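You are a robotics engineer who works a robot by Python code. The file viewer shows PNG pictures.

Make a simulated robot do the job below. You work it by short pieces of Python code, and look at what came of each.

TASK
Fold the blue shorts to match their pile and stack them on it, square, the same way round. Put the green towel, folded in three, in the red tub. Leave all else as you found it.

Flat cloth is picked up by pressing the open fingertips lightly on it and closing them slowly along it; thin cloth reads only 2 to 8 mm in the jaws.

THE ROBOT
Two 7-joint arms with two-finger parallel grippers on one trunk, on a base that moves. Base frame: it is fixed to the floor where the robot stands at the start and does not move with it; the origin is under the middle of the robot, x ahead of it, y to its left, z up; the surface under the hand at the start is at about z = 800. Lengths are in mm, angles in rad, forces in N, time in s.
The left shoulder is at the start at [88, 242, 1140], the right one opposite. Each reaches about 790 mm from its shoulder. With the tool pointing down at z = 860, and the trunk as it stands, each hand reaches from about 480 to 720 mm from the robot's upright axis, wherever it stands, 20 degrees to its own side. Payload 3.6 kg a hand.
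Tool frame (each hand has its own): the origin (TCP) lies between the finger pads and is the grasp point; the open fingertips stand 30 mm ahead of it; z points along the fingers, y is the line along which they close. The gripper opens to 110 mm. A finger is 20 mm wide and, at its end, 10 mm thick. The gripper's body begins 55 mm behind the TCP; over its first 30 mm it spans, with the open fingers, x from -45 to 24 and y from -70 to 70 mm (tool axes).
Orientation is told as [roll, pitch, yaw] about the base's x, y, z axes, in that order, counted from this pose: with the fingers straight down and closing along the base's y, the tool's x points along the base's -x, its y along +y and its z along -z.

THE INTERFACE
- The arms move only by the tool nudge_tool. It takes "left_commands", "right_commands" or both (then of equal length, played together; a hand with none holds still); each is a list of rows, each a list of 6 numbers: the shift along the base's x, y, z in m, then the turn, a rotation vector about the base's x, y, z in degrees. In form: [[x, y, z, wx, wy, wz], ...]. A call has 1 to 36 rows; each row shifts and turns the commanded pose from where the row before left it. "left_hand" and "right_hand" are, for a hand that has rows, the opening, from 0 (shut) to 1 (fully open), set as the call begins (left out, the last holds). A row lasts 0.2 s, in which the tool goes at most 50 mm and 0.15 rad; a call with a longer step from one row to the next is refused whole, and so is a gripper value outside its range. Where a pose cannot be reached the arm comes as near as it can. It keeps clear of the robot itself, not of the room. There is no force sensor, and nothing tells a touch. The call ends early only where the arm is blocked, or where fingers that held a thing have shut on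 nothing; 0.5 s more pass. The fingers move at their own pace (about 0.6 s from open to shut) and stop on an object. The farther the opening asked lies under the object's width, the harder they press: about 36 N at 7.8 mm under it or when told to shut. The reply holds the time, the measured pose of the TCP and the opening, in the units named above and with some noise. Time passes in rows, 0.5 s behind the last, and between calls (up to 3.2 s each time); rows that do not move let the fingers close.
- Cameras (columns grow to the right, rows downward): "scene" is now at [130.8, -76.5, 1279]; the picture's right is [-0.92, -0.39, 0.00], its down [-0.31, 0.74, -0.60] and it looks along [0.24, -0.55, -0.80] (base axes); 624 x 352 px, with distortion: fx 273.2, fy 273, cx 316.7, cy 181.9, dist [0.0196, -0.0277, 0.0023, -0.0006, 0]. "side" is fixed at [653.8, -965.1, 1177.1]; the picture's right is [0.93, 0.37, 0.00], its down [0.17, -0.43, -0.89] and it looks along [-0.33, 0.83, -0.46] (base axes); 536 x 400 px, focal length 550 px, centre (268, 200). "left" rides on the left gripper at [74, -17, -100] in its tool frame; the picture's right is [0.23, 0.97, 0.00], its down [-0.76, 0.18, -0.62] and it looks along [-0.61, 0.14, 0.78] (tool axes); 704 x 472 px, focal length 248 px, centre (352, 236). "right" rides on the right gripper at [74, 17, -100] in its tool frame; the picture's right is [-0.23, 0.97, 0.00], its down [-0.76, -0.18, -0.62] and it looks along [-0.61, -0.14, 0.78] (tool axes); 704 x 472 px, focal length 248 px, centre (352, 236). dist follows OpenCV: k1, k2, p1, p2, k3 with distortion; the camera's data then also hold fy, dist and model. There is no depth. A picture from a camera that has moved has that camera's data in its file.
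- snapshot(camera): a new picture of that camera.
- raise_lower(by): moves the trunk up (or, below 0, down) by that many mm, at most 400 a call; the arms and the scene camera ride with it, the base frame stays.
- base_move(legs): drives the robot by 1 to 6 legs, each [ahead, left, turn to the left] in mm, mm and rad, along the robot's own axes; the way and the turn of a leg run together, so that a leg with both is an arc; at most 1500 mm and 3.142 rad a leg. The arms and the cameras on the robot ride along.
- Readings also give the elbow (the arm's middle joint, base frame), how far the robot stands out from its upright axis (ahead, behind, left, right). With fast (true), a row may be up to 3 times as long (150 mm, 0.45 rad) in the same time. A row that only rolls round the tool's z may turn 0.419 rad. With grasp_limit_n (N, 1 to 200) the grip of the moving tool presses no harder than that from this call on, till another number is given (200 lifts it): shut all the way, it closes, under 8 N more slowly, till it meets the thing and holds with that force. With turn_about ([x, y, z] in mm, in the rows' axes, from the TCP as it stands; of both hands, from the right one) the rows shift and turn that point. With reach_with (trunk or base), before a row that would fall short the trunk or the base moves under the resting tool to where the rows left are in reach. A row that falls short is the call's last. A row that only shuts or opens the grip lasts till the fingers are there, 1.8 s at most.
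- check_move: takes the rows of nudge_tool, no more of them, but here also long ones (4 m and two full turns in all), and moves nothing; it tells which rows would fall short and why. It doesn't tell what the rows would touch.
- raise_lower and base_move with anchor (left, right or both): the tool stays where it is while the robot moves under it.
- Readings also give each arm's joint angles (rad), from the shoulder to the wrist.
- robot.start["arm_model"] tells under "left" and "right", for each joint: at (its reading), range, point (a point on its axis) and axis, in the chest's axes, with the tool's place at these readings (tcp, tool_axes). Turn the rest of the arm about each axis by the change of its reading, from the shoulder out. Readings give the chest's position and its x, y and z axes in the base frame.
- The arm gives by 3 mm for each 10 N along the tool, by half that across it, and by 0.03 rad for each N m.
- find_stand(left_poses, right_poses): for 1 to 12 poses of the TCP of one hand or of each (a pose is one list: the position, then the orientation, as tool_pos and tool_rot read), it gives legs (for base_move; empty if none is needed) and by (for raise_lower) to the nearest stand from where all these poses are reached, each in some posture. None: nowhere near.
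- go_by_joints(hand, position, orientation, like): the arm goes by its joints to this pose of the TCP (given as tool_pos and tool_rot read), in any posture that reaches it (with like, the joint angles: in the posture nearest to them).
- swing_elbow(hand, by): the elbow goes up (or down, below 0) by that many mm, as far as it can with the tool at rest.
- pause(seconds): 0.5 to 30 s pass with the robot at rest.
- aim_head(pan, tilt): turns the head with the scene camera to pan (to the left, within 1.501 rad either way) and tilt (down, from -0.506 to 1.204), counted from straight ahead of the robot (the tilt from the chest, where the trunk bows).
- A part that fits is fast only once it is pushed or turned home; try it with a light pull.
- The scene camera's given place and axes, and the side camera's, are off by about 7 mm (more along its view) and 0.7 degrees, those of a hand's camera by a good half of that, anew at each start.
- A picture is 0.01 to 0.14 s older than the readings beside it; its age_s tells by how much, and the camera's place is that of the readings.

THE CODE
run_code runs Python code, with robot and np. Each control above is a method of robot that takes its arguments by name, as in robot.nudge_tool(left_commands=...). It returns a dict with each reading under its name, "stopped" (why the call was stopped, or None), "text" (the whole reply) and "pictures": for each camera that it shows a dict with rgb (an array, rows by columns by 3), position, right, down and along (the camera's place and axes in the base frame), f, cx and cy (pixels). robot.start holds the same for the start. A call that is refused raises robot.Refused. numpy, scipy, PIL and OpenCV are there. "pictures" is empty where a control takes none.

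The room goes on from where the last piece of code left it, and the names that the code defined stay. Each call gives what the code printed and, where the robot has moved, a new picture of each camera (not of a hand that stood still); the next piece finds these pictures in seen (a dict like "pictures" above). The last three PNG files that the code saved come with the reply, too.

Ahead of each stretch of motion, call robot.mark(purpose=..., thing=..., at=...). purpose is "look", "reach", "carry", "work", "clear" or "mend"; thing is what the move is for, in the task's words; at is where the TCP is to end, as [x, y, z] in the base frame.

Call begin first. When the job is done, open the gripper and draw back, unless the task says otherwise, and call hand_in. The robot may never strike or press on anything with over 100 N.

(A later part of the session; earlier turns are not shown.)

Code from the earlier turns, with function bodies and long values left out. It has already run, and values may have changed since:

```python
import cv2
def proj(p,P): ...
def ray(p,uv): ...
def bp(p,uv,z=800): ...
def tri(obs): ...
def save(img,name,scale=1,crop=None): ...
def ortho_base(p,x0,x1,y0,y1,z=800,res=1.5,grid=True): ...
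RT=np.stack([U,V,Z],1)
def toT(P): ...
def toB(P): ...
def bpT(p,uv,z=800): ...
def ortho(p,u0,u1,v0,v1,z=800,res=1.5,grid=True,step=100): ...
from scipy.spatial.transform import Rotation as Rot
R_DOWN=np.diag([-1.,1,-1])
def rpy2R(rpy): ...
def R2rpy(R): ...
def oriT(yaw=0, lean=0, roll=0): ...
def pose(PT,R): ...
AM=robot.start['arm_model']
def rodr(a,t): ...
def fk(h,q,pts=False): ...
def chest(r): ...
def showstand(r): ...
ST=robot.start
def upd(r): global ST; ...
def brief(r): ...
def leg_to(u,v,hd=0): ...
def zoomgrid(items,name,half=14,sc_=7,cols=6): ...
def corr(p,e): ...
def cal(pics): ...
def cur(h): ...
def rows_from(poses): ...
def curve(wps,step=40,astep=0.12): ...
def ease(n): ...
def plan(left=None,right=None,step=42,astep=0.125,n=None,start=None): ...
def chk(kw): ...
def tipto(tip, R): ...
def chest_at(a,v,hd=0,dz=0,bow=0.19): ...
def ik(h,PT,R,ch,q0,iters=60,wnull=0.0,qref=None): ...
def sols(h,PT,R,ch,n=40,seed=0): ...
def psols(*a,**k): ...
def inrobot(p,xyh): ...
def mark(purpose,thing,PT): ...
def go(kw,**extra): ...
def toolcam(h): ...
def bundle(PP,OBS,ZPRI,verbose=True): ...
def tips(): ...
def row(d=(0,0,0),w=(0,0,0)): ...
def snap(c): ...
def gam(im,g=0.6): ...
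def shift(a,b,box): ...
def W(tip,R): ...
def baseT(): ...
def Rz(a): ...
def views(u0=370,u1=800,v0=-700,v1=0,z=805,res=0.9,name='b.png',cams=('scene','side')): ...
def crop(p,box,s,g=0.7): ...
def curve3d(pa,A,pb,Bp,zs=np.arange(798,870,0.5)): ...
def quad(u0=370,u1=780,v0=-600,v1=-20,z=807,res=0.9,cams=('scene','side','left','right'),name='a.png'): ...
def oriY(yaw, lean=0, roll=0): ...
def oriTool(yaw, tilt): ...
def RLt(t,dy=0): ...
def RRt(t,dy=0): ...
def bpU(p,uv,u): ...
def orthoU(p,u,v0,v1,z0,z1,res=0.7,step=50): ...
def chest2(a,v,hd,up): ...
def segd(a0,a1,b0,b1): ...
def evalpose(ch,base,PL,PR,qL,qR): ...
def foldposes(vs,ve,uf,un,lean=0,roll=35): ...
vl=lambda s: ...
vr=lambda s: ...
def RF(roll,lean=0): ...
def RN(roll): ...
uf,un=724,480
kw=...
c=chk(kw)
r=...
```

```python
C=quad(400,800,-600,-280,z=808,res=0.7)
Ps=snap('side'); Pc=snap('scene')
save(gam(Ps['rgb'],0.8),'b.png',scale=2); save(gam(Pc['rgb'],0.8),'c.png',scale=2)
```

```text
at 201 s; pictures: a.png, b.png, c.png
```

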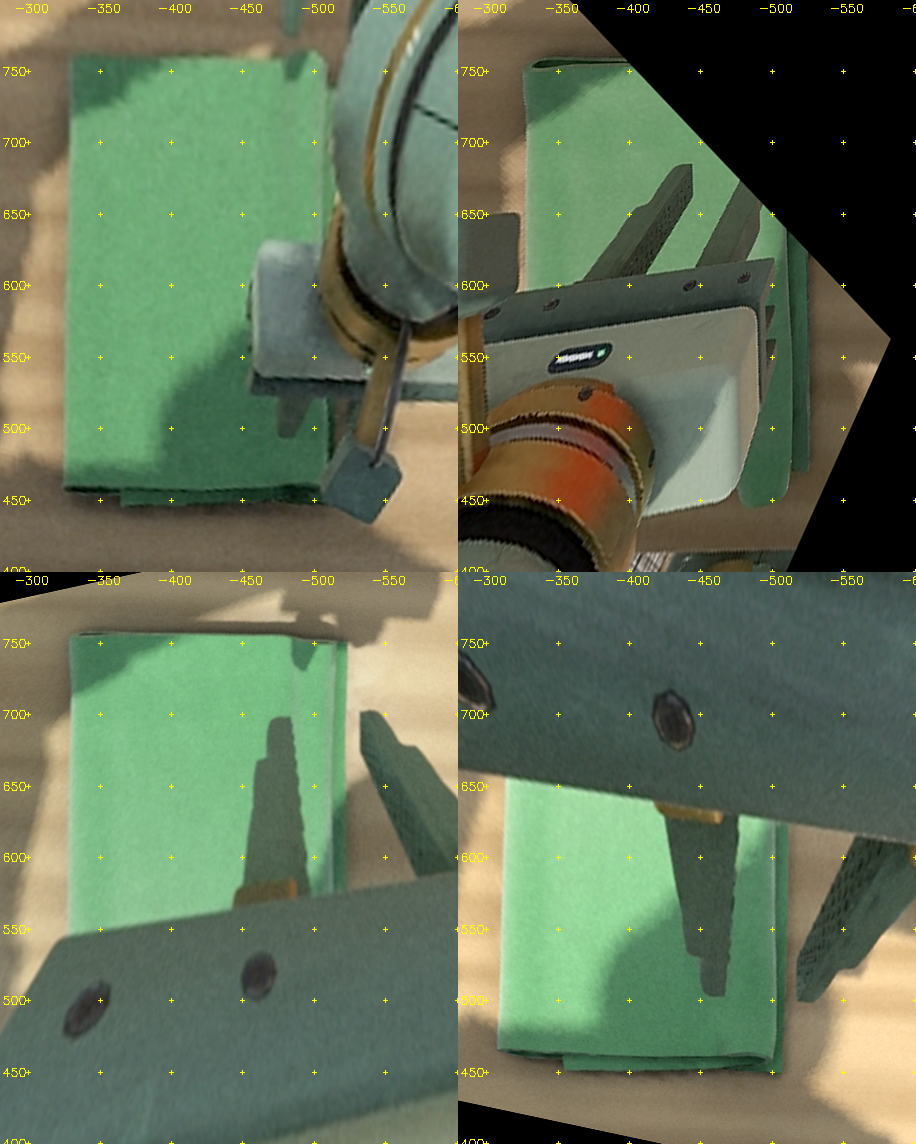

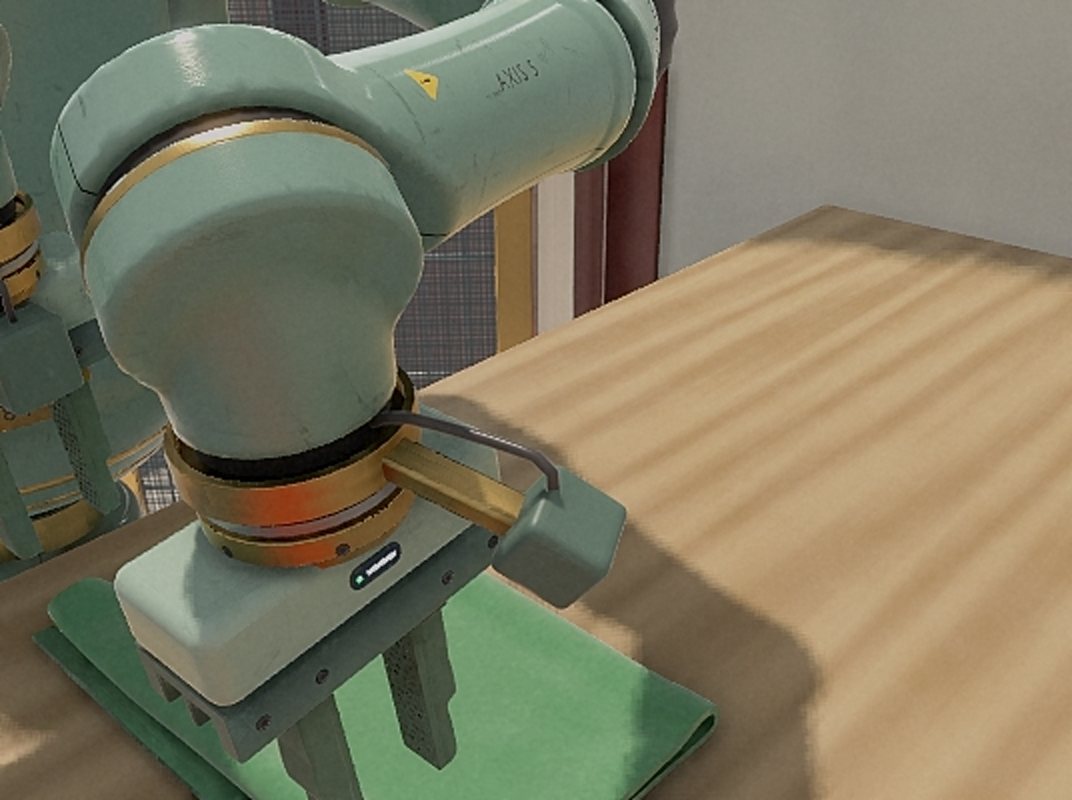

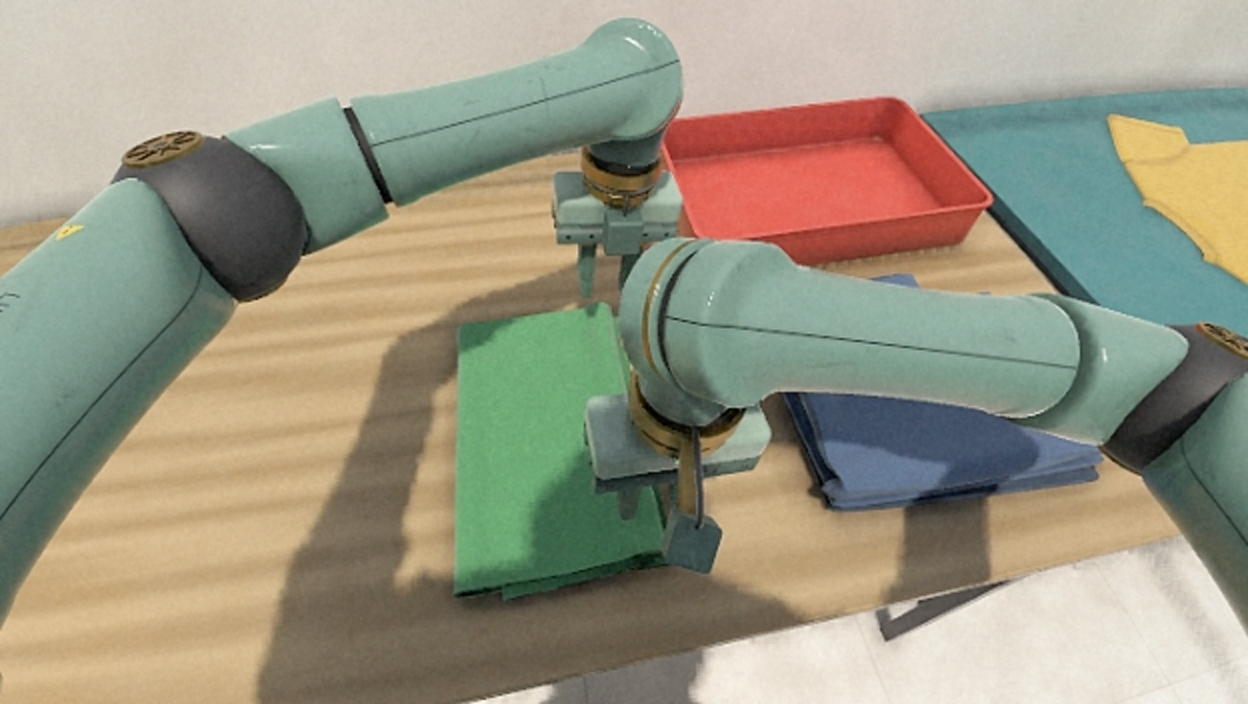

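```python
mark('reach','green towel',[724,-502,836])
kw=plan(left=[W([724,-502,830],RF(8)),W([724,-502,808],RF(8))],right=[W([483,-487.5,830],RN(8)),W([483,-487.5,808],RN(8))],step=22)
c=chk(kw)
if 'short' not in c['text']:
    r=go(kw,left_hand=0.5,right_hand=0.5); print(tips())
    C=quad(400,800,-600,-400,z=804,res=0.55,cams=('left','right'))
```

```text
5 rows: every row is in reach
t=202.7 stopped=None
left: T[ 723.5 -506.4  840.2] z[0.01, 0.14, -0.99] y[0.0, -0.99, -0.14] w=54.8 q=[1.477, 0.148, -1.477, 1.077, 1.895, -1.97, -1.269] elbow[ 599.2 -272.9 1057.9]
right: T[ 483.  -491.1  838.8] z[0.0, 0.14, -0.99] y[0.0, 0.99, 0.14] w=55.4 q=[1.15, 0.258, -1.396, 2.018, 1.759, -2.065, 2.046] elbow[ 393.1 -787.4  969.9]
base T[ 153.8 -405.4] hd -0.303 chest T[ 216.4 -425.4 1148.8] bow 0.188 travel [-259.0, 504.0] out [670.0, 320.0, 330.0, 360.0]
{'left': array([ 723.7, -502.3,  810.5]), 'right': array([ 483. , -487.1,  809.1])}
at 203 s; pictures: scene, right, left, side, a.png
```

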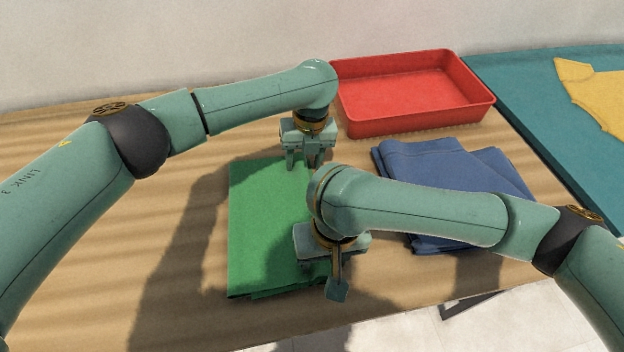

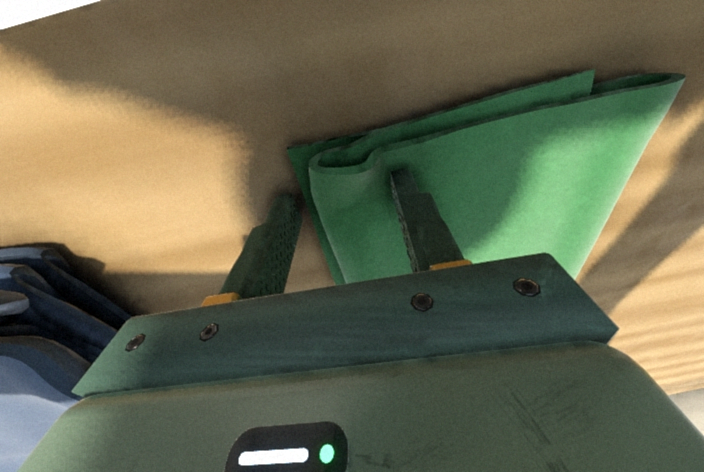

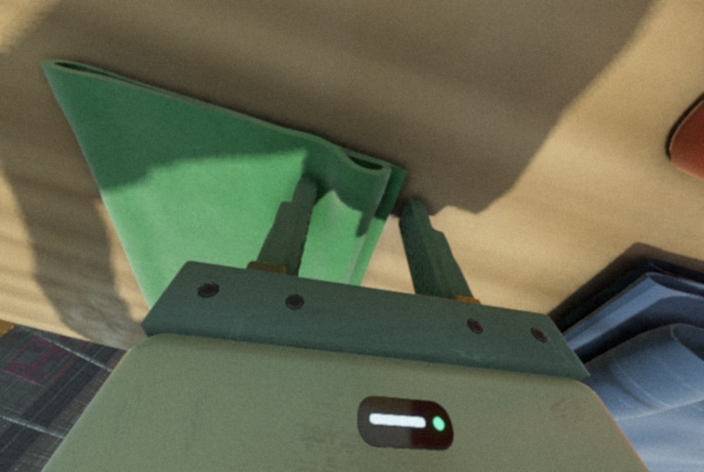

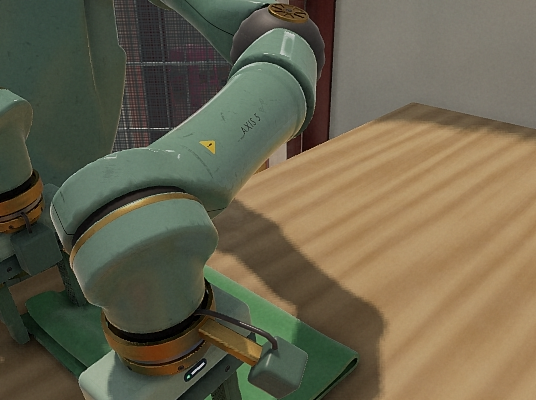

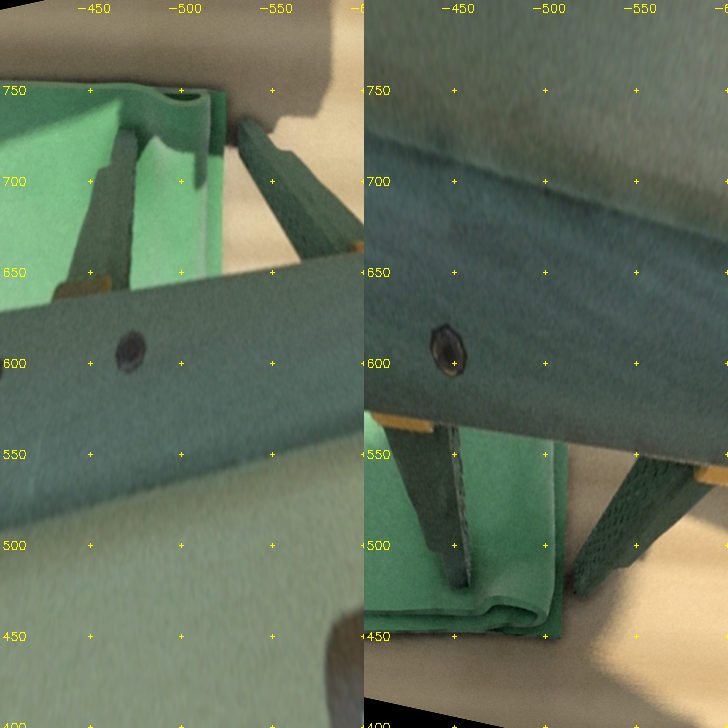

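```python
mark('reach','green towel',[724,-492,837])
def seq(h,start,wps):
    return rows_from([start]+wps)
L0=W([724,-502,808],RF(8)); R0=W([483,-487.5,808],RN(8))
Ls=[W([724,-502+d,z],RF(ro)) for d,z,ro in((8,807.5,11),(15,807.3,15),(18,807.3,17),(18,807.3,17),(18,807.3,17))]
Rs=[W([483,-487.5+d,z],RN(ro)) for d,z,ro in((8,806.3,11),(15,806,15),(18,806,17),(18,806,17),(18,806,17))]
kw=dict(left_commands=seq('left',L0,Ls),right_commands=seq('right',R0,Rs))
print(np.round(kw['left_commands'],4)); c=chk(kw)
```

```text
[[ 0.   0.  -0.   2.8 -1.   0. ]
 [ 0.   0.  -0.   3.8 -1.4 -0. ]
 [ 0.   0.  -0.   1.9 -0.7 -0. ]
 [ 0.   0.   0.   0.   0.   0. ]
 [ 0.   0.   0.   0.   0.   0. ]]
5 rows: every row is in reach
at 203 s; pictures: scene, side
```

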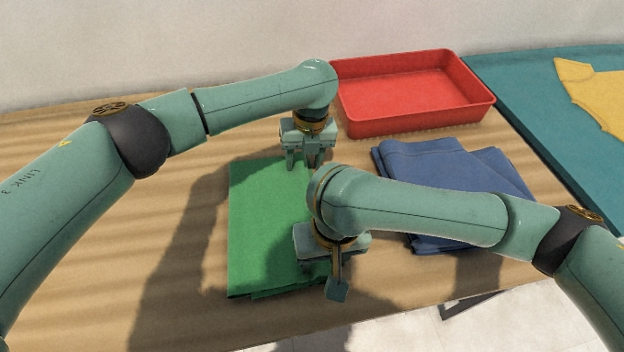

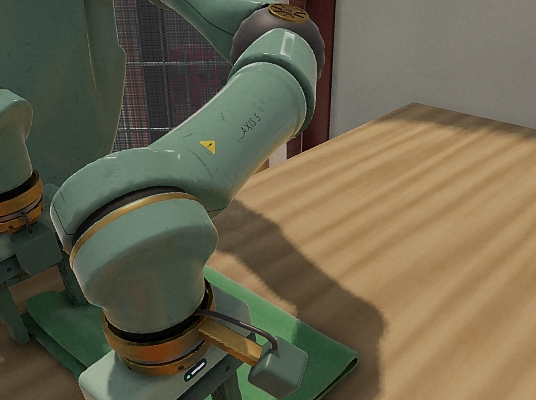

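```python
r=go(kw,left_hand=0.0,right_hand=0.0,grasp_limit_n=36); print(tips())
Pl=snap('left');Pr=snap('right')
save(np.hstack([crop(Pl,(220,80,480,300),2.5),crop(Pr,(220,80,480,300),2.5)]),'a.png')
```

```text
t=204.2 stopped=None
left: T[ 722.7 -493.2  840.3] z[0.01, 0.3, -0.96] y[0.0, -0.96, -0.3] w=8.4 q=[1.504, 0.08, -1.548, 0.979, 1.974, -2.117, -1.204] elbow[ 595.  -293.6 1065.1]
right: T[ 482.3 -477.7  837.2] z[0.01, 0.29, -0.96] y[-0.0, 0.96, 0.29] w=10.5 q=[1.044, 0.29, -1.304, 2.035, 1.663, -1.941, 1.899] elbow[ 371.4 -791.2  947. ]
base T[ 153.8 -405.4] hd -0.303 chest T[ 215.7 -425.3 1148.8] bow 0.187 travel [-259.0, 504.0] out [670.0, 320.0, 300.0, 370.0]
{'left': array([ 722.9, -484.3,  811.6]), 'right': array([ 482.6, -469.1,  808.5])}
at 204 s; pictures: scene, right, left, side, a.png
```

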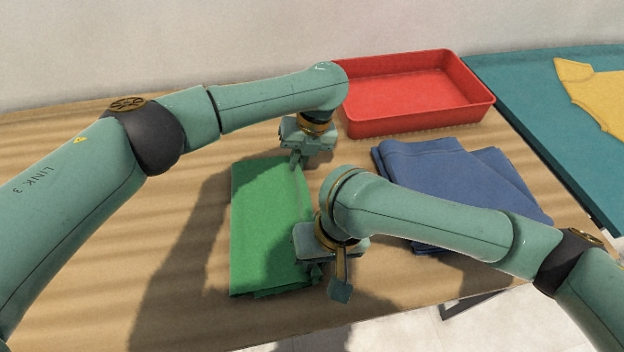

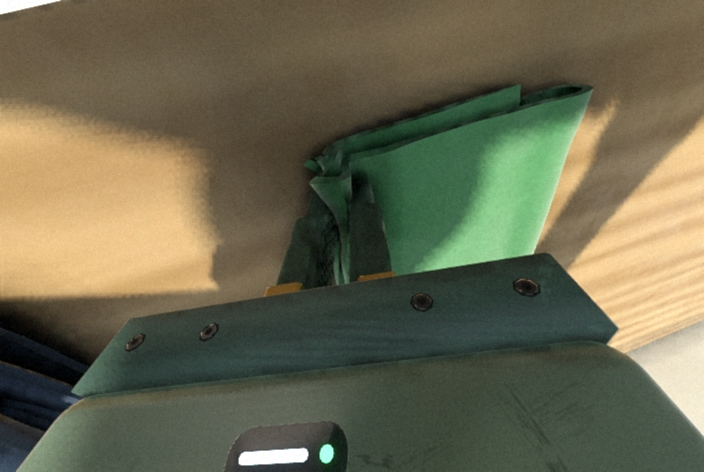

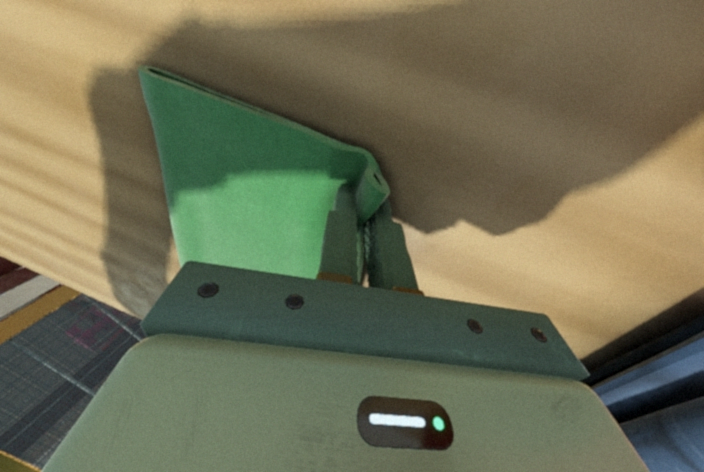

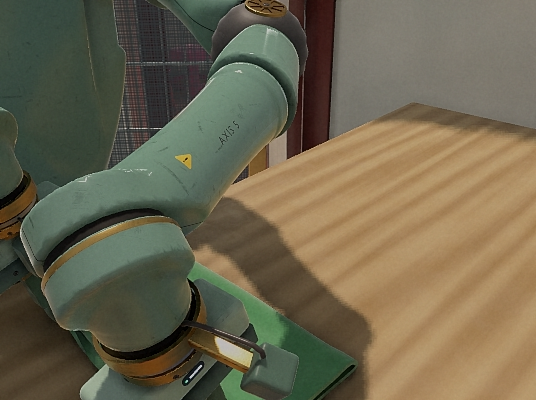

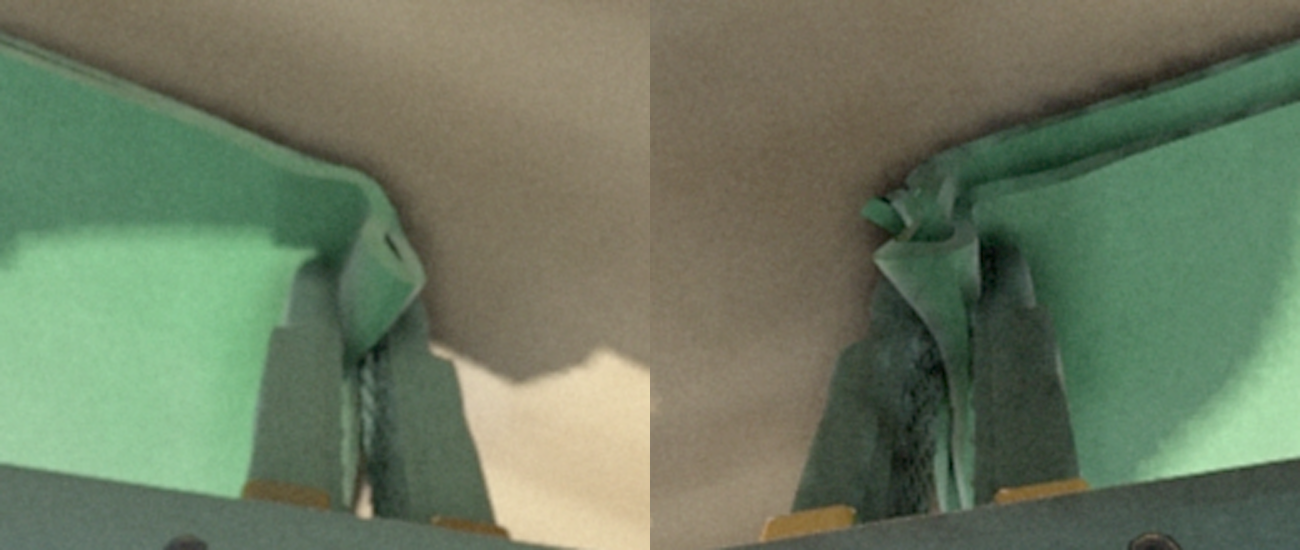

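```python
def Rp(h,phi,roll):
    y0=-180 if h=='left' else 0
    return RT@Rot.from_euler('z',phi,degrees=True).as_matrix()@Rot.from_euler('x',roll,degrees=True).as_matrix()@Rot.from_euler('z',y0,degrees=True).as_matrix()@R_DOWN
print(np.abs(Rp('left',90,-30)-RLt(30)).max(),np.abs(Rp('right',90,-30)-RRt(30)).max())
def pair(c,phi,roll,sep=238,dphi=0,dz=0):
    a=np.radians(phi+dphi); d=np.array([np.cos(a),np.sin(a),0])*sep/2; c=np.array(c,float)
    return W(c+d+[0,0,dz/2],Rp('left',phi,roll)),W(c-d-[0,0,dz/2],Rp('right',phi,roll))
wps=[pair([603,-470,860],0,10,240,-3.5,3),pair([603,-465,930],3,2,239,-3,3),pair([608,-480,1000],16,-4,238,-2,3),pair([625,-530,1045],42,-10,238,-1,3),pair([660,-600,1060],72.6,-18,238,0,3)]
kw=plan(left=[w[0] for w in wps],right=[w[1] for w in wps],step=30,astep=0.10); c=chk(kw)
# laying poses from the stand before the tub
for a,vb in((175,-745),(183,-760)):
    ch=chest_at(a,vb,0)
    ql=np.array(ST['left_joint angles']); qr=np.array(ST['right_joint angles'])
    for w in wps:
        ql,e1,e2,el=ik('left',*w[0],chest(ST),ql); qr,f1,f2,er=ik('right',*w[1],chest(ST),qr)
    print('after turn',ql.round(2),qr.round(2),round(e1,1),round(f1,1))
    for cc,t in(([740,-816,1060],18),([880,-816,1055],32),([990,-816,1040],45),([1000,-816,970],42),([940,-816,900],33),([880,-816,845],25),([845,-816,818],20)):
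        l,r_=pair(cc,90,-t)
        ql,e1,e2,el=ik('left',*l,ch,ql); qr,f1,f2,er=ik('right',*r_,ch,qr)
        print(cc,t,'L',round(e1,1),round(e2,2),ql.round(2),el.round(),'R',round(f1,1),round(f2,2),qr.round(2),er.round())
print(AM['left']['range'],AM['right']['range'])
```

```text
3.3306690738754696e-16 0.0
19 rows: every row is in reach
after turn [ 2.1  0.4 -1.6  1.7  2.2 -1.9  0.3] [ 1.6  0.5 -0.9  1.8  2.5 -2.8  0.8] 0.0 0.0
[740, -816, 1060] 18 L 0.0 0.0 [ 2.1  0.3 -1.6  1.5  2.2 -1.9  0.3] [ 551. -436. 1236.] R 0.0 0.0 [ 1.5  0.5 -0.8  1.7  2.4 -2.8  0.6] [  538. -1125.  1097.]
[880, -816, 1055] 32 L 0.0 0.0 [ 1.9  0.1 -1.5  1.1  1.7 -1.7 -0.1] [ 569. -488. 1191.] R 0.0 0.0 [ 1.4  0.1 -0.3  1.3  1.1 -2.4 -0.4] [  559. -1003.  1049.]
[990, -816, 1040] 45 L 5.8 0.01 [ 1.8 -0.2 -1.4  0.3  1.3 -1.1 -0.7] [ 561. -588. 1166.] R 0.0 0.0 [ 1.5  0.1 -0.5  0.8  0.8 -1.5 -0.9] [  570. -1000.  1098.]
[1000, -816, 970] 42 L 28.0 0.01 [ 1.7 -0.1 -1.5  0.5  1.3 -1.1 -0.6] [ 568. -561. 1128.] R 0.0 0.0 [ 1.5  0.  -0.6  0.5  0.7 -1.3 -1. ] [ 570. -985. 1096.]
[940, -816, 900] 33 L 0.0 0.0 [ 1.6 -0.1 -1.5  0.5  1.4 -1.2 -0.5] [ 566. -560. 1107.] R 0.0 0.0 [ 1.3  0.1 -0.5  0.9  0.8 -1.6 -0.8] [  548. -1011.  1021.]
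[880, -816, 845] 25 L 0.0 0.0 [ 1.6  0.1 -1.5  0.9  1.4 -1.4 -0.3] [ 567. -512. 1080.] R 0.0 0.0 [ 1.1  0.2 -0.5  1.1  0.9 -1.8 -0.7] [  521. -1022.   972.]
[845, -816, 818] 20 L 0.0 0.0 [ 1.5  0.1 -1.5  1.   1.5 -1.5 -0.2] [ 564. -498. 1067.] R 0.0 0.0 [ 1.   0.2 -0.5  1.2  1.  -1.9 -0.6] [  505. -1025.   951.]
after turn [ 2.1  0.4 -1.6  1.7  2.2 -1.9  0.3] [ 1.6  0.5 -0.9  1.8  2.5 -2.8  0.8] 0.0 0.0
[740, -816, 1060] 18 L 0.0 0.0 [ 2.1  0.4 -1.6  1.6  2.2 -1.9  0.3] [ 555. -434. 1237.] R 0.0 0.0 [ 1.5  0.5 -0.8  1.8  2.4 -2.8  0.7] [  549. -1135.  1100.]
[880, -816, 1055] 32 L 0.0 0.0 [ 1.9  0.2 -1.5  1.1  1.7 -1.7 -0.1] [ 576. -483. 1191.] R 0.0 0.0 [ 1.4  0.1 -0.3  1.3  1.1 -2.4 -0.3] [  566. -1011.  1044.]
[990, -816, 1040] 45 L 0.0 0.0 [ 1.8 -0.1 -1.4  0.5  1.3 -1.2 -0.6] [ 576. -569. 1164.] R 0.0 0.0 [ 1.5  0.1 -0.5  0.8  0.8 -1.5 -0.8] [  577. -1013.  1089.]
[1000, -816, 970] 42 L 10.0 0.0 [ 1.7 -0.2 -1.4  0.1  1.4 -1.  -0.8] [ 563. -623. 1138.] R 0.0 0.0 [ 1.5  0.1 -0.6  0.6  0.7 -1.3 -0.9] [  576. -1002.  1083.]
[940, -816, 900] 33 L 11.4 0.05 [ 1.6 -0.3  0.1  0.1 -0.  -1.2 -0.9] [ 567. -612. 1133.] R 0.0 0.0 [ 1.3  0.1 -0.5  1.   0.8 -1.6 -0.7] [  553. -1023.  1015.]
[880, -816, 845] 25 L 25.9 0.11 [ 1.6 -0.3  0.1  0.1  0.  -1.4 -0.8] [ 564. -617. 1112.] R 0.0 0.0 [ 1.1  0.1 -0.5  1.2  0.9 -1.9 -0.6] [  526. -1034.   967.]
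[845, -816, 818] 20 L 32.1 0.14 [ 1.5 -0.3  0.2  0.1  0.1 -1.4 -0.8] [ 562. -619. 1100.] R 0.0 0.0 [ 1.   0.1 -0.5  1.3  1.  -2.  -0.5] [  510. -1036.   947.]
[[-1.15192, 2.96706], [-0.40143, 2.56563], [-2.56563, 2.56563], [0.03491, 2.51327], [-2.86234, 2.86234], [-2.86234, 2.86234], [-3.00197, 3.00197]] [[-1.15192, 2.96706], [-0.40143, 2.56563], [-2.56563, 2.56563], [0.03491, 2.51327], [-2.86234, 2.86234], [-2.86234, 2.86234], [-3.00197, 3.00197]]
at 204 s; pictures: scene, side
```

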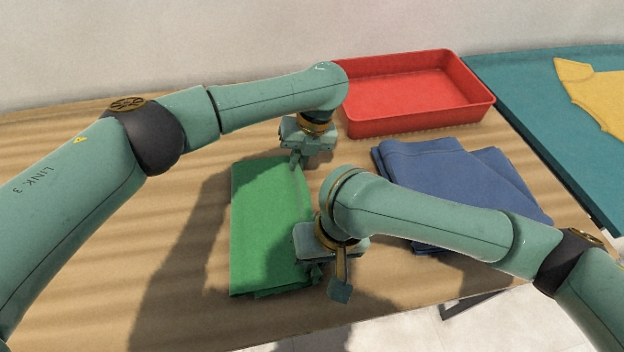

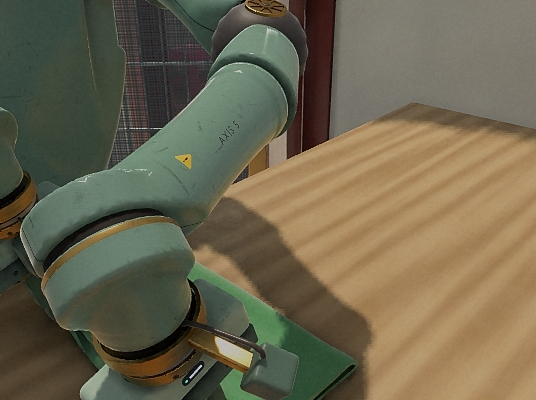

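```python
Pc=cal({'scene':snap('scene')})['scene']
save(np.hstack([gam(ortho(Pc,720,1100,-1060,-570,z=862,res=0.8,step=50),0.9),gam(ortho(Pc,720,1100,-1060,-570,z=804,res=0.8,step=50),0.9)]),'a.png')
```

```text
at 204 s; pictures: a.png
```

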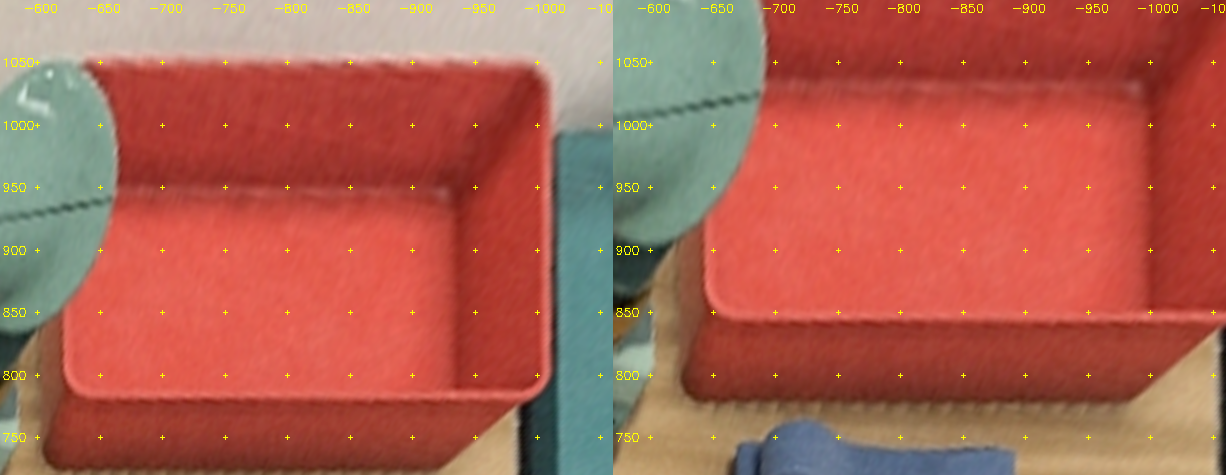

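```python
mark('carry','green towel',[723,-455,970])
wps=[pair([603,-468,860],0,12,240,-3.5,3),pair([603,-450,945],0,2,239,-3,3)]
kw=plan(left=[w[0] for w in wps],right=[w[1] for w in wps],step=28,astep=0.10); c=chk(kw)
if 'short' not in c['text']:
    r=go(kw); print(tips())
    Pl=snap('left');Pr=snap('right');Ps=snap('side');Pc=snap('scene')
    save(np.hstack([crop(Pl,(150,40,500,320),2),crop(Pr,(200,40,550,320),2)]),'a.png')
    save(np.hstack([crop(Ps,(0,0,400,400),1.6),crop(Pc,(160,40,416,296),2.5)]),'b.png')
```

```text
7 rows: every row is in reach
t=206.1 stopped=None
left: T[ 723.6 -456.7  972.9] z[-0.01, 0.04, -1.0] y[0.0, -1.0, -0.04] w=7.8 q=[1.689, 0.405, -1.408, 1.414, 2.227, -2.149, -1.098] elbow[ 618.8 -196.2 1126.8]
right: T[ 484.7 -445.5  971.2] z[-0.01, 0.04, -1.0] y[-0.0, 1.0, 0.04] w=10.0 q=[1.611, 0.033, -1.403, 1.957, 2.25, -2.157, 2.353] elbow[ 464.8 -736.2 1101.9]
base T[ 153.8 -405.4] hd -0.303 chest T[ 216.8 -425.5 1149.5] bow 0.188 travel [-259.0, 504.0] out [650.0, 320.0, 410.0, 300.0]
{'left': array([ 723.4, -455.6,  942.9]), 'right': array([ 484.4, -444.3,  941.2])}
at 207 s; pictures: scene, right, left, side, a.png, b.png
```

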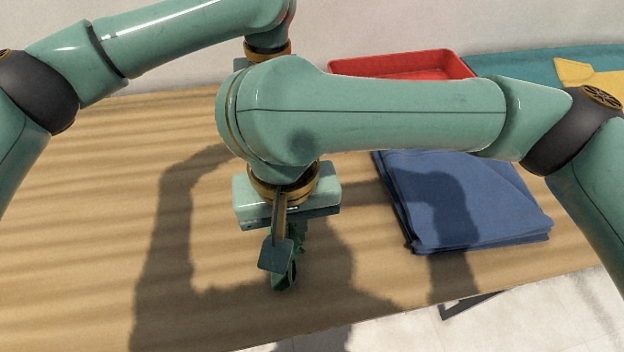

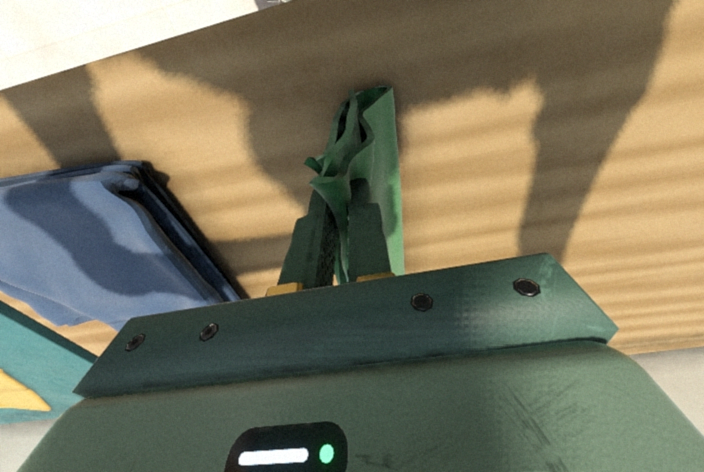

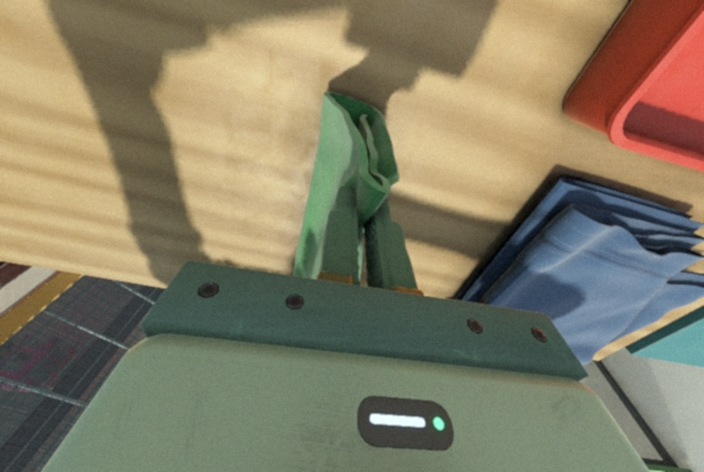

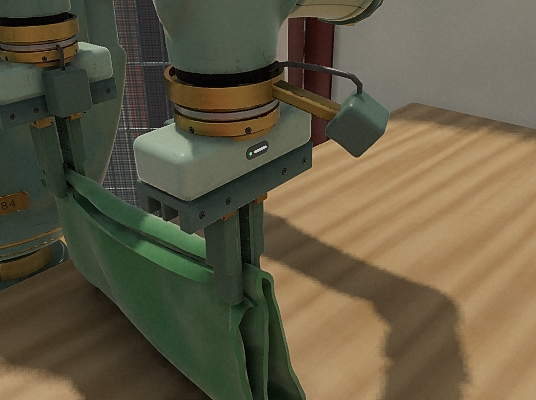

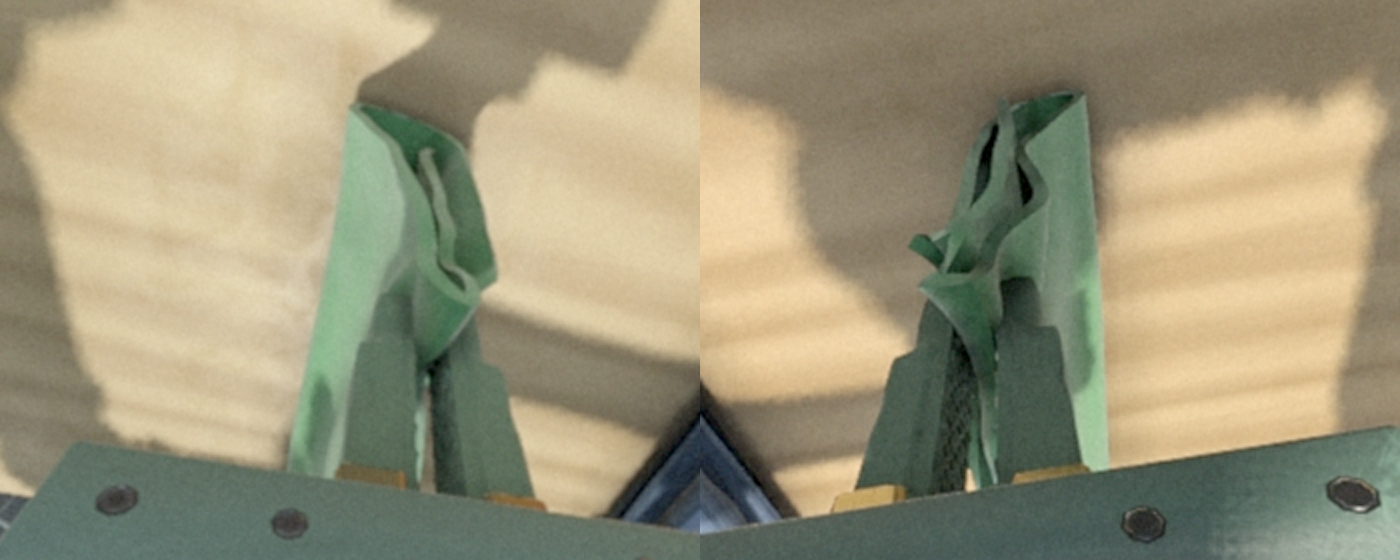

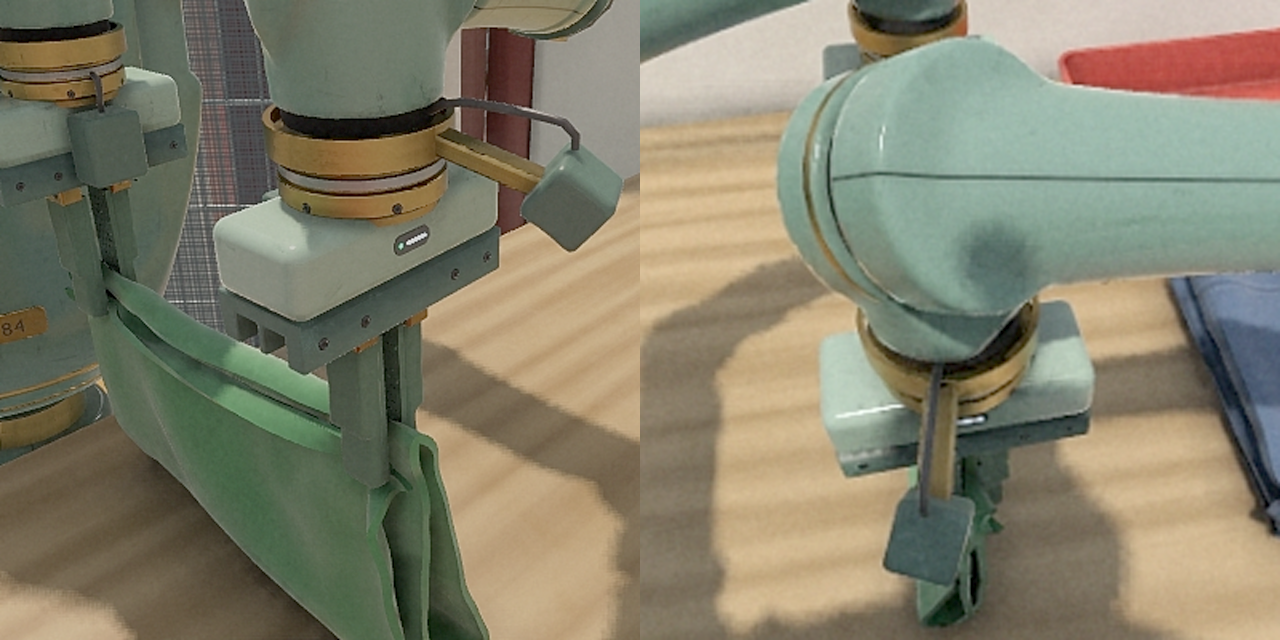

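```python
mark('carry','green towel',[715,-495,1082])
wps=[pair([606,-460,1000],8,-3,239,-2.5,3),pair([628,-505,1045],36,-14,238,-1.5,3),pair([688,-600,1058],72.6,-28,237,-0.5,3)]
kw=plan(left=[w[0] for w in wps],right=[w[1] for w in wps],step=26,astep=0.09); c=chk(kw)
if 'short' not in c['text']:
    r=go(kw); print(tips())
```

```text
18 rows: every row is in reach
t=210.9 stopped=None
left: T[ 709.5 -484.4 1086.3] z[0.45, -0.15, -0.88] y[0.84, -0.27, 0.47] w=7.6 q=[2.016, 0.485, -1.541, 1.787, 1.937, -1.845, 0.309] elbow[ 608.4 -168.1 1217.2]
right: T[ 637.7 -707.1 1083. ] z[0.45, -0.14, -0.88] y[-0.84, 0.26, -0.47] w=9.5 q=[1.595, 0.545, -1.014, 1.88, 1.983, -2.396, 0.442] elbow[ 388.3 -877.5 1112. ]
base T[ 153.8 -405.4] hd -0.303 chest T[ 216.7 -425.5 1148.7] bow 0.188 travel [-259.0, 504.0] out [580.0, 320.0, 420.0, 460.0]
{'left': array([ 722.9, -488.9, 1059.8]), 'right': array([ 651.3, -711.3, 1056.6])}
at 211 s; pictures: scene, right, left, side
```

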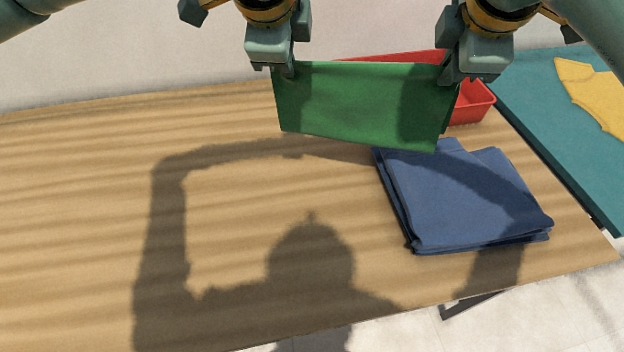

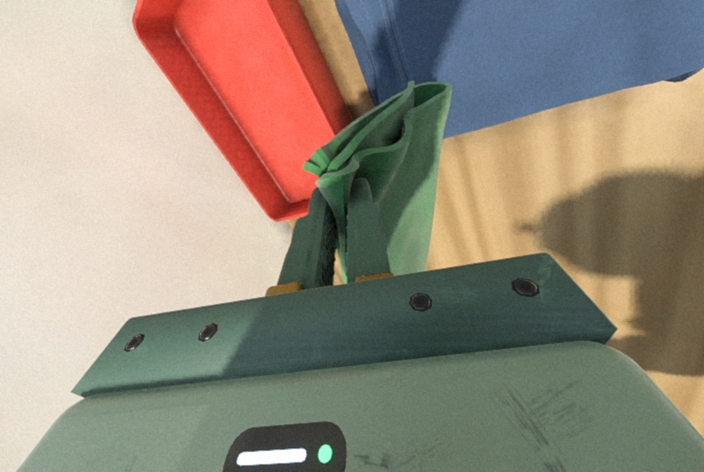

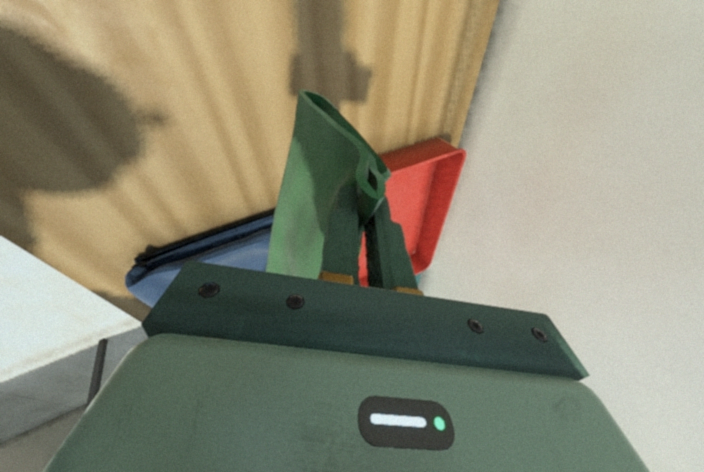

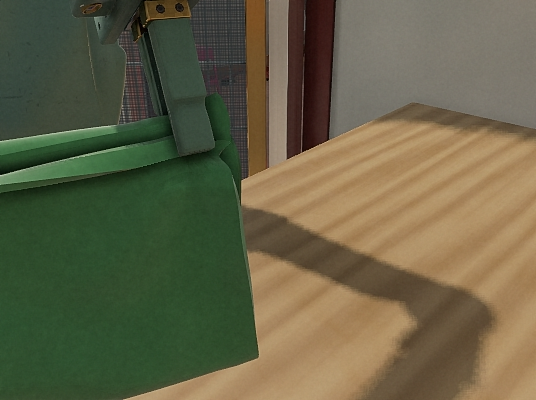

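```python
SP=np.array([653.8,-965.1,1177.1]); print(toT(SP))
def walk(o,name,depth=0):
    if isinstance(o,dict):
        if 'rgb' in o and 'along' in o: yield name,o
        elif depth<3:
            for k,v in list(o.items()): yield from walk(v,f'{name}[{k!r}]',depth+1)
    elif isinstance(o,(list,tuple)) and depth<2 and len(o)<50:
        for i,v in enumerate(o): yield from walk(v,f'{name}[{i}]',depth+1)
found=[];ids=set()
for n_,o in list(globals().items()):
    if n_.startswith('__'): continue
    for nm,p in walk(o,n_):
        if id(p['rgb']) in ids: continue
        ids.add(id(p['rgb']))
        d=SP-np.array(p['position'])
        if d@np.array(p['along'])>50:
            uv=np.ravel(proj(p,SP)); H,Wd=p['rgb'].shape[:2]
            if -10<uv[0]<Wd+10 and -10<uv[1]<H+10: found.append((nm,p,uv)); print(nm,uv.round(),np.linalg.norm(d).round(),p['rgb'].shape)
print(len(ids))
ims=[]
for nm,p,uv in found[:6]:
    im=cv2.resize(p['rgb'],(704,472)).copy(); s=(704/p['rgb'].shape[1],472/p['rgb'].shape[0]); cv2.circle(im,(int(uv[0]*s[0]),int(uv[1]*s[1])),25,(255,0,255),1); ims.append(im)
if ims:
    if len(ims)%2: ims.append(ims[0]*0)
    save(np.vstack([np.hstack(ims[i:i+2]) for i in range(0,len(ims),2)]),'a.png')
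```

```text
[ 948.5 -677.7 1177.1]
seen['right'] [122. 332.] 403.0 (472, 704, 3)
seen['left'] [586. 324.] 395.0 (472, 704, 3)
P1['scene'] [315.  44.] 710.0 (352, 624, 3)
PP['s2'] [409.  50.] 677.0 (352, 624, 3)
P3['right'] [211. 379.] 370.0 (472, 704, 3)
P4['right'] [321. 319.] 755.0 (472, 704, 3)
P4['left'] [ 22. 326.] 794.0 (472, 704, 3)
P5['right'] [338. 310.] 686.0 (472, 704, 3)
P8['right'] [132. 358.] 384.0 (472, 704, 3)
P9['left'] [495. 393.] 537.0 (472, 704, 3)
P10['right'] [203. 391.] 409.0 (472, 704, 3)
P10['left'] [684. 256.] 287.0 (472, 704, 3)
P13['scene'] [547.  82.] 894.0 (352, 624, 3)
P13['left'] [353. 397.] 890.0 (472, 704, 3)
Cq['scene'] [541.  88.] 905.0 (352, 624, 3)
68
at 211 s; pictures: a.png
```

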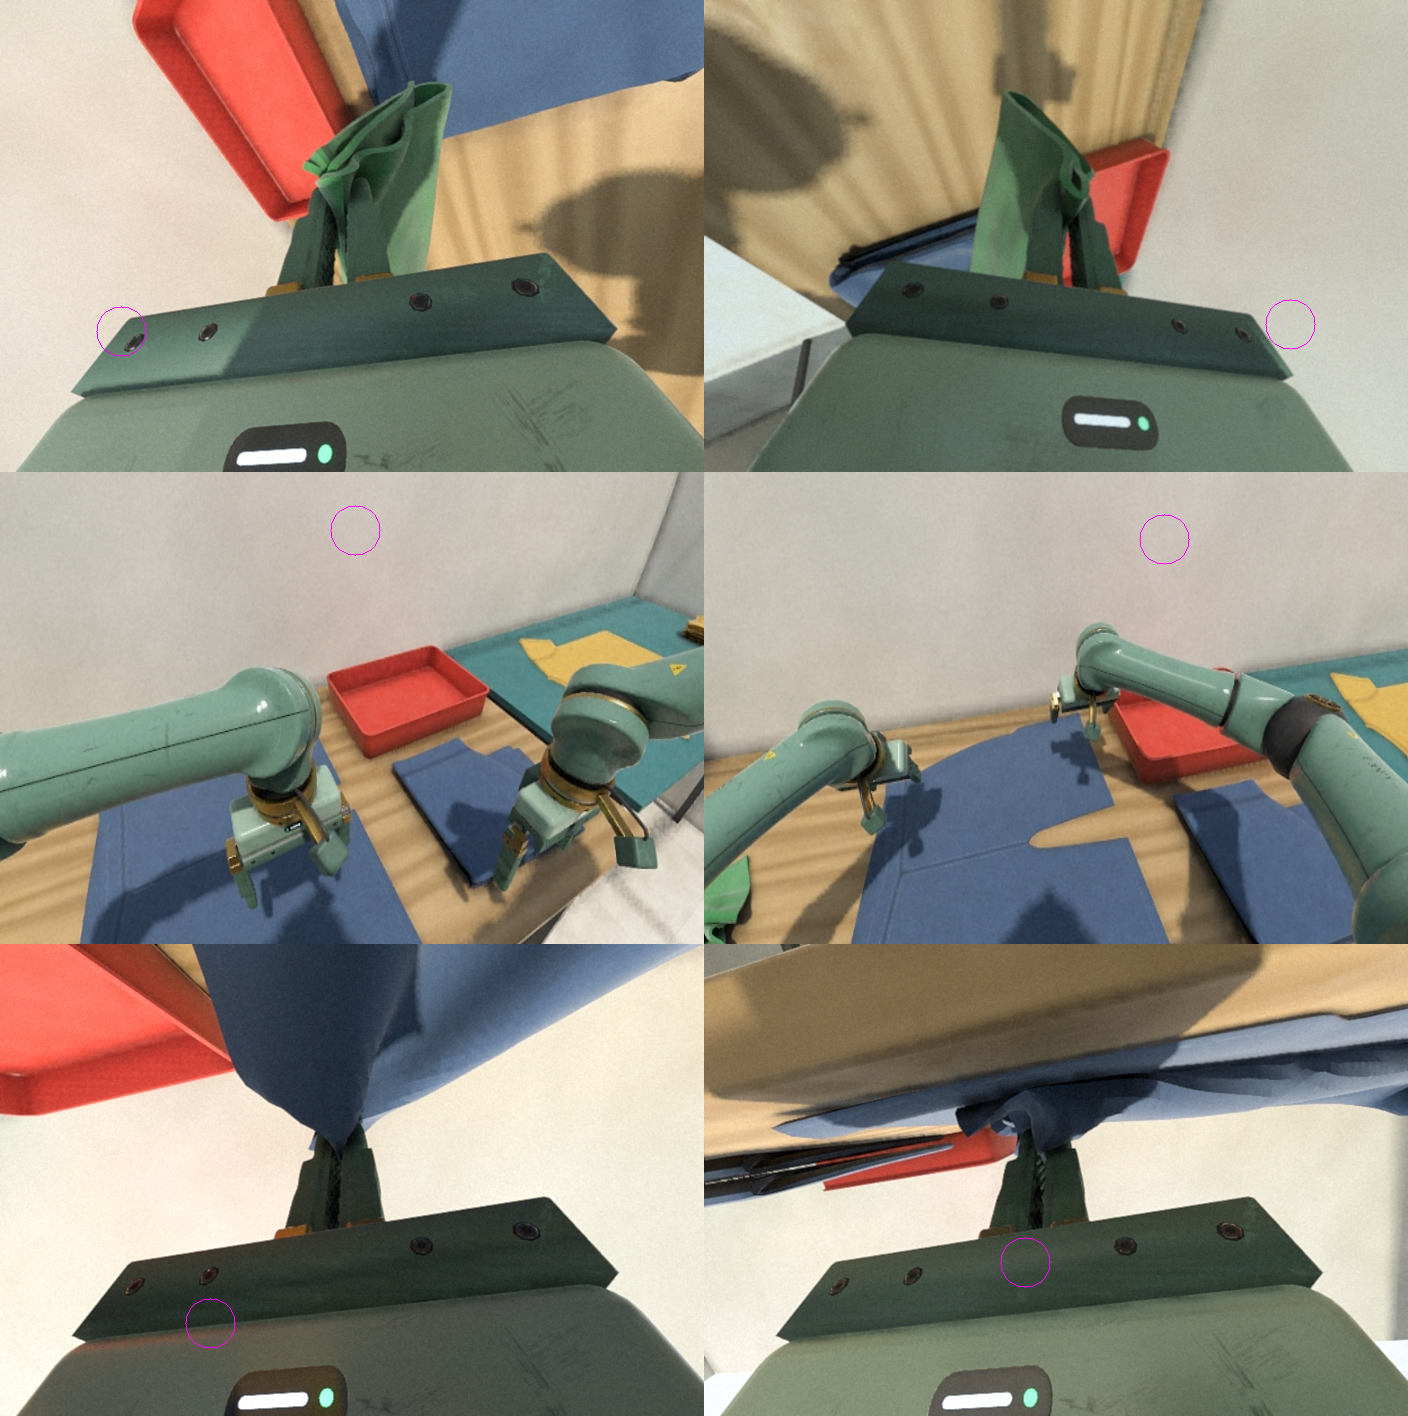

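```python
mark('carry','green towel',[731,-675,1086])
lg=leg_to(178,-765,0); print(lg)
r=robot.base_move(legs=[lg]); brief(r); print(r['text'].split('time:')[0]); print(tips())
```

```text
[78.48212918771532, -353.1633546529237, 0.30300000000000005]
t=214.3 stopped=None
left: T[ 733.9 -673.1 1086.2] z[0.47, -0.01, -0.88] y[0.88, -0.0, 0.47] w=7.6 q=[2.014, 0.485, -1.541, 1.787, 1.936, -1.845, 0.309] elbow[ 543.1 -401.2 1216.9]
right: T[ 731.2 -907.3 1082.8] z[0.48, 0.0, -0.88] y[-0.88, 0.0, -0.48] w=9.5 q=[1.595, 0.545, -1.016, 1.881, 1.983, -2.396, 0.443] elbow[  544.6 -1144.   1111.8]
base T[ 179.4 -762.5] hd 0.005 chest T[ 245.8 -764.2 1148.8] bow 0.189 travel [-259.0, 504.0] out [580.0, 300.0, 420.0, 460.0]

{'left': array([ 748.1, -673.4, 1059.8]), 'right': array([ 745.4, -907.3, 1056.4])}
at 214 s; pictures: scene, right, left, side
```

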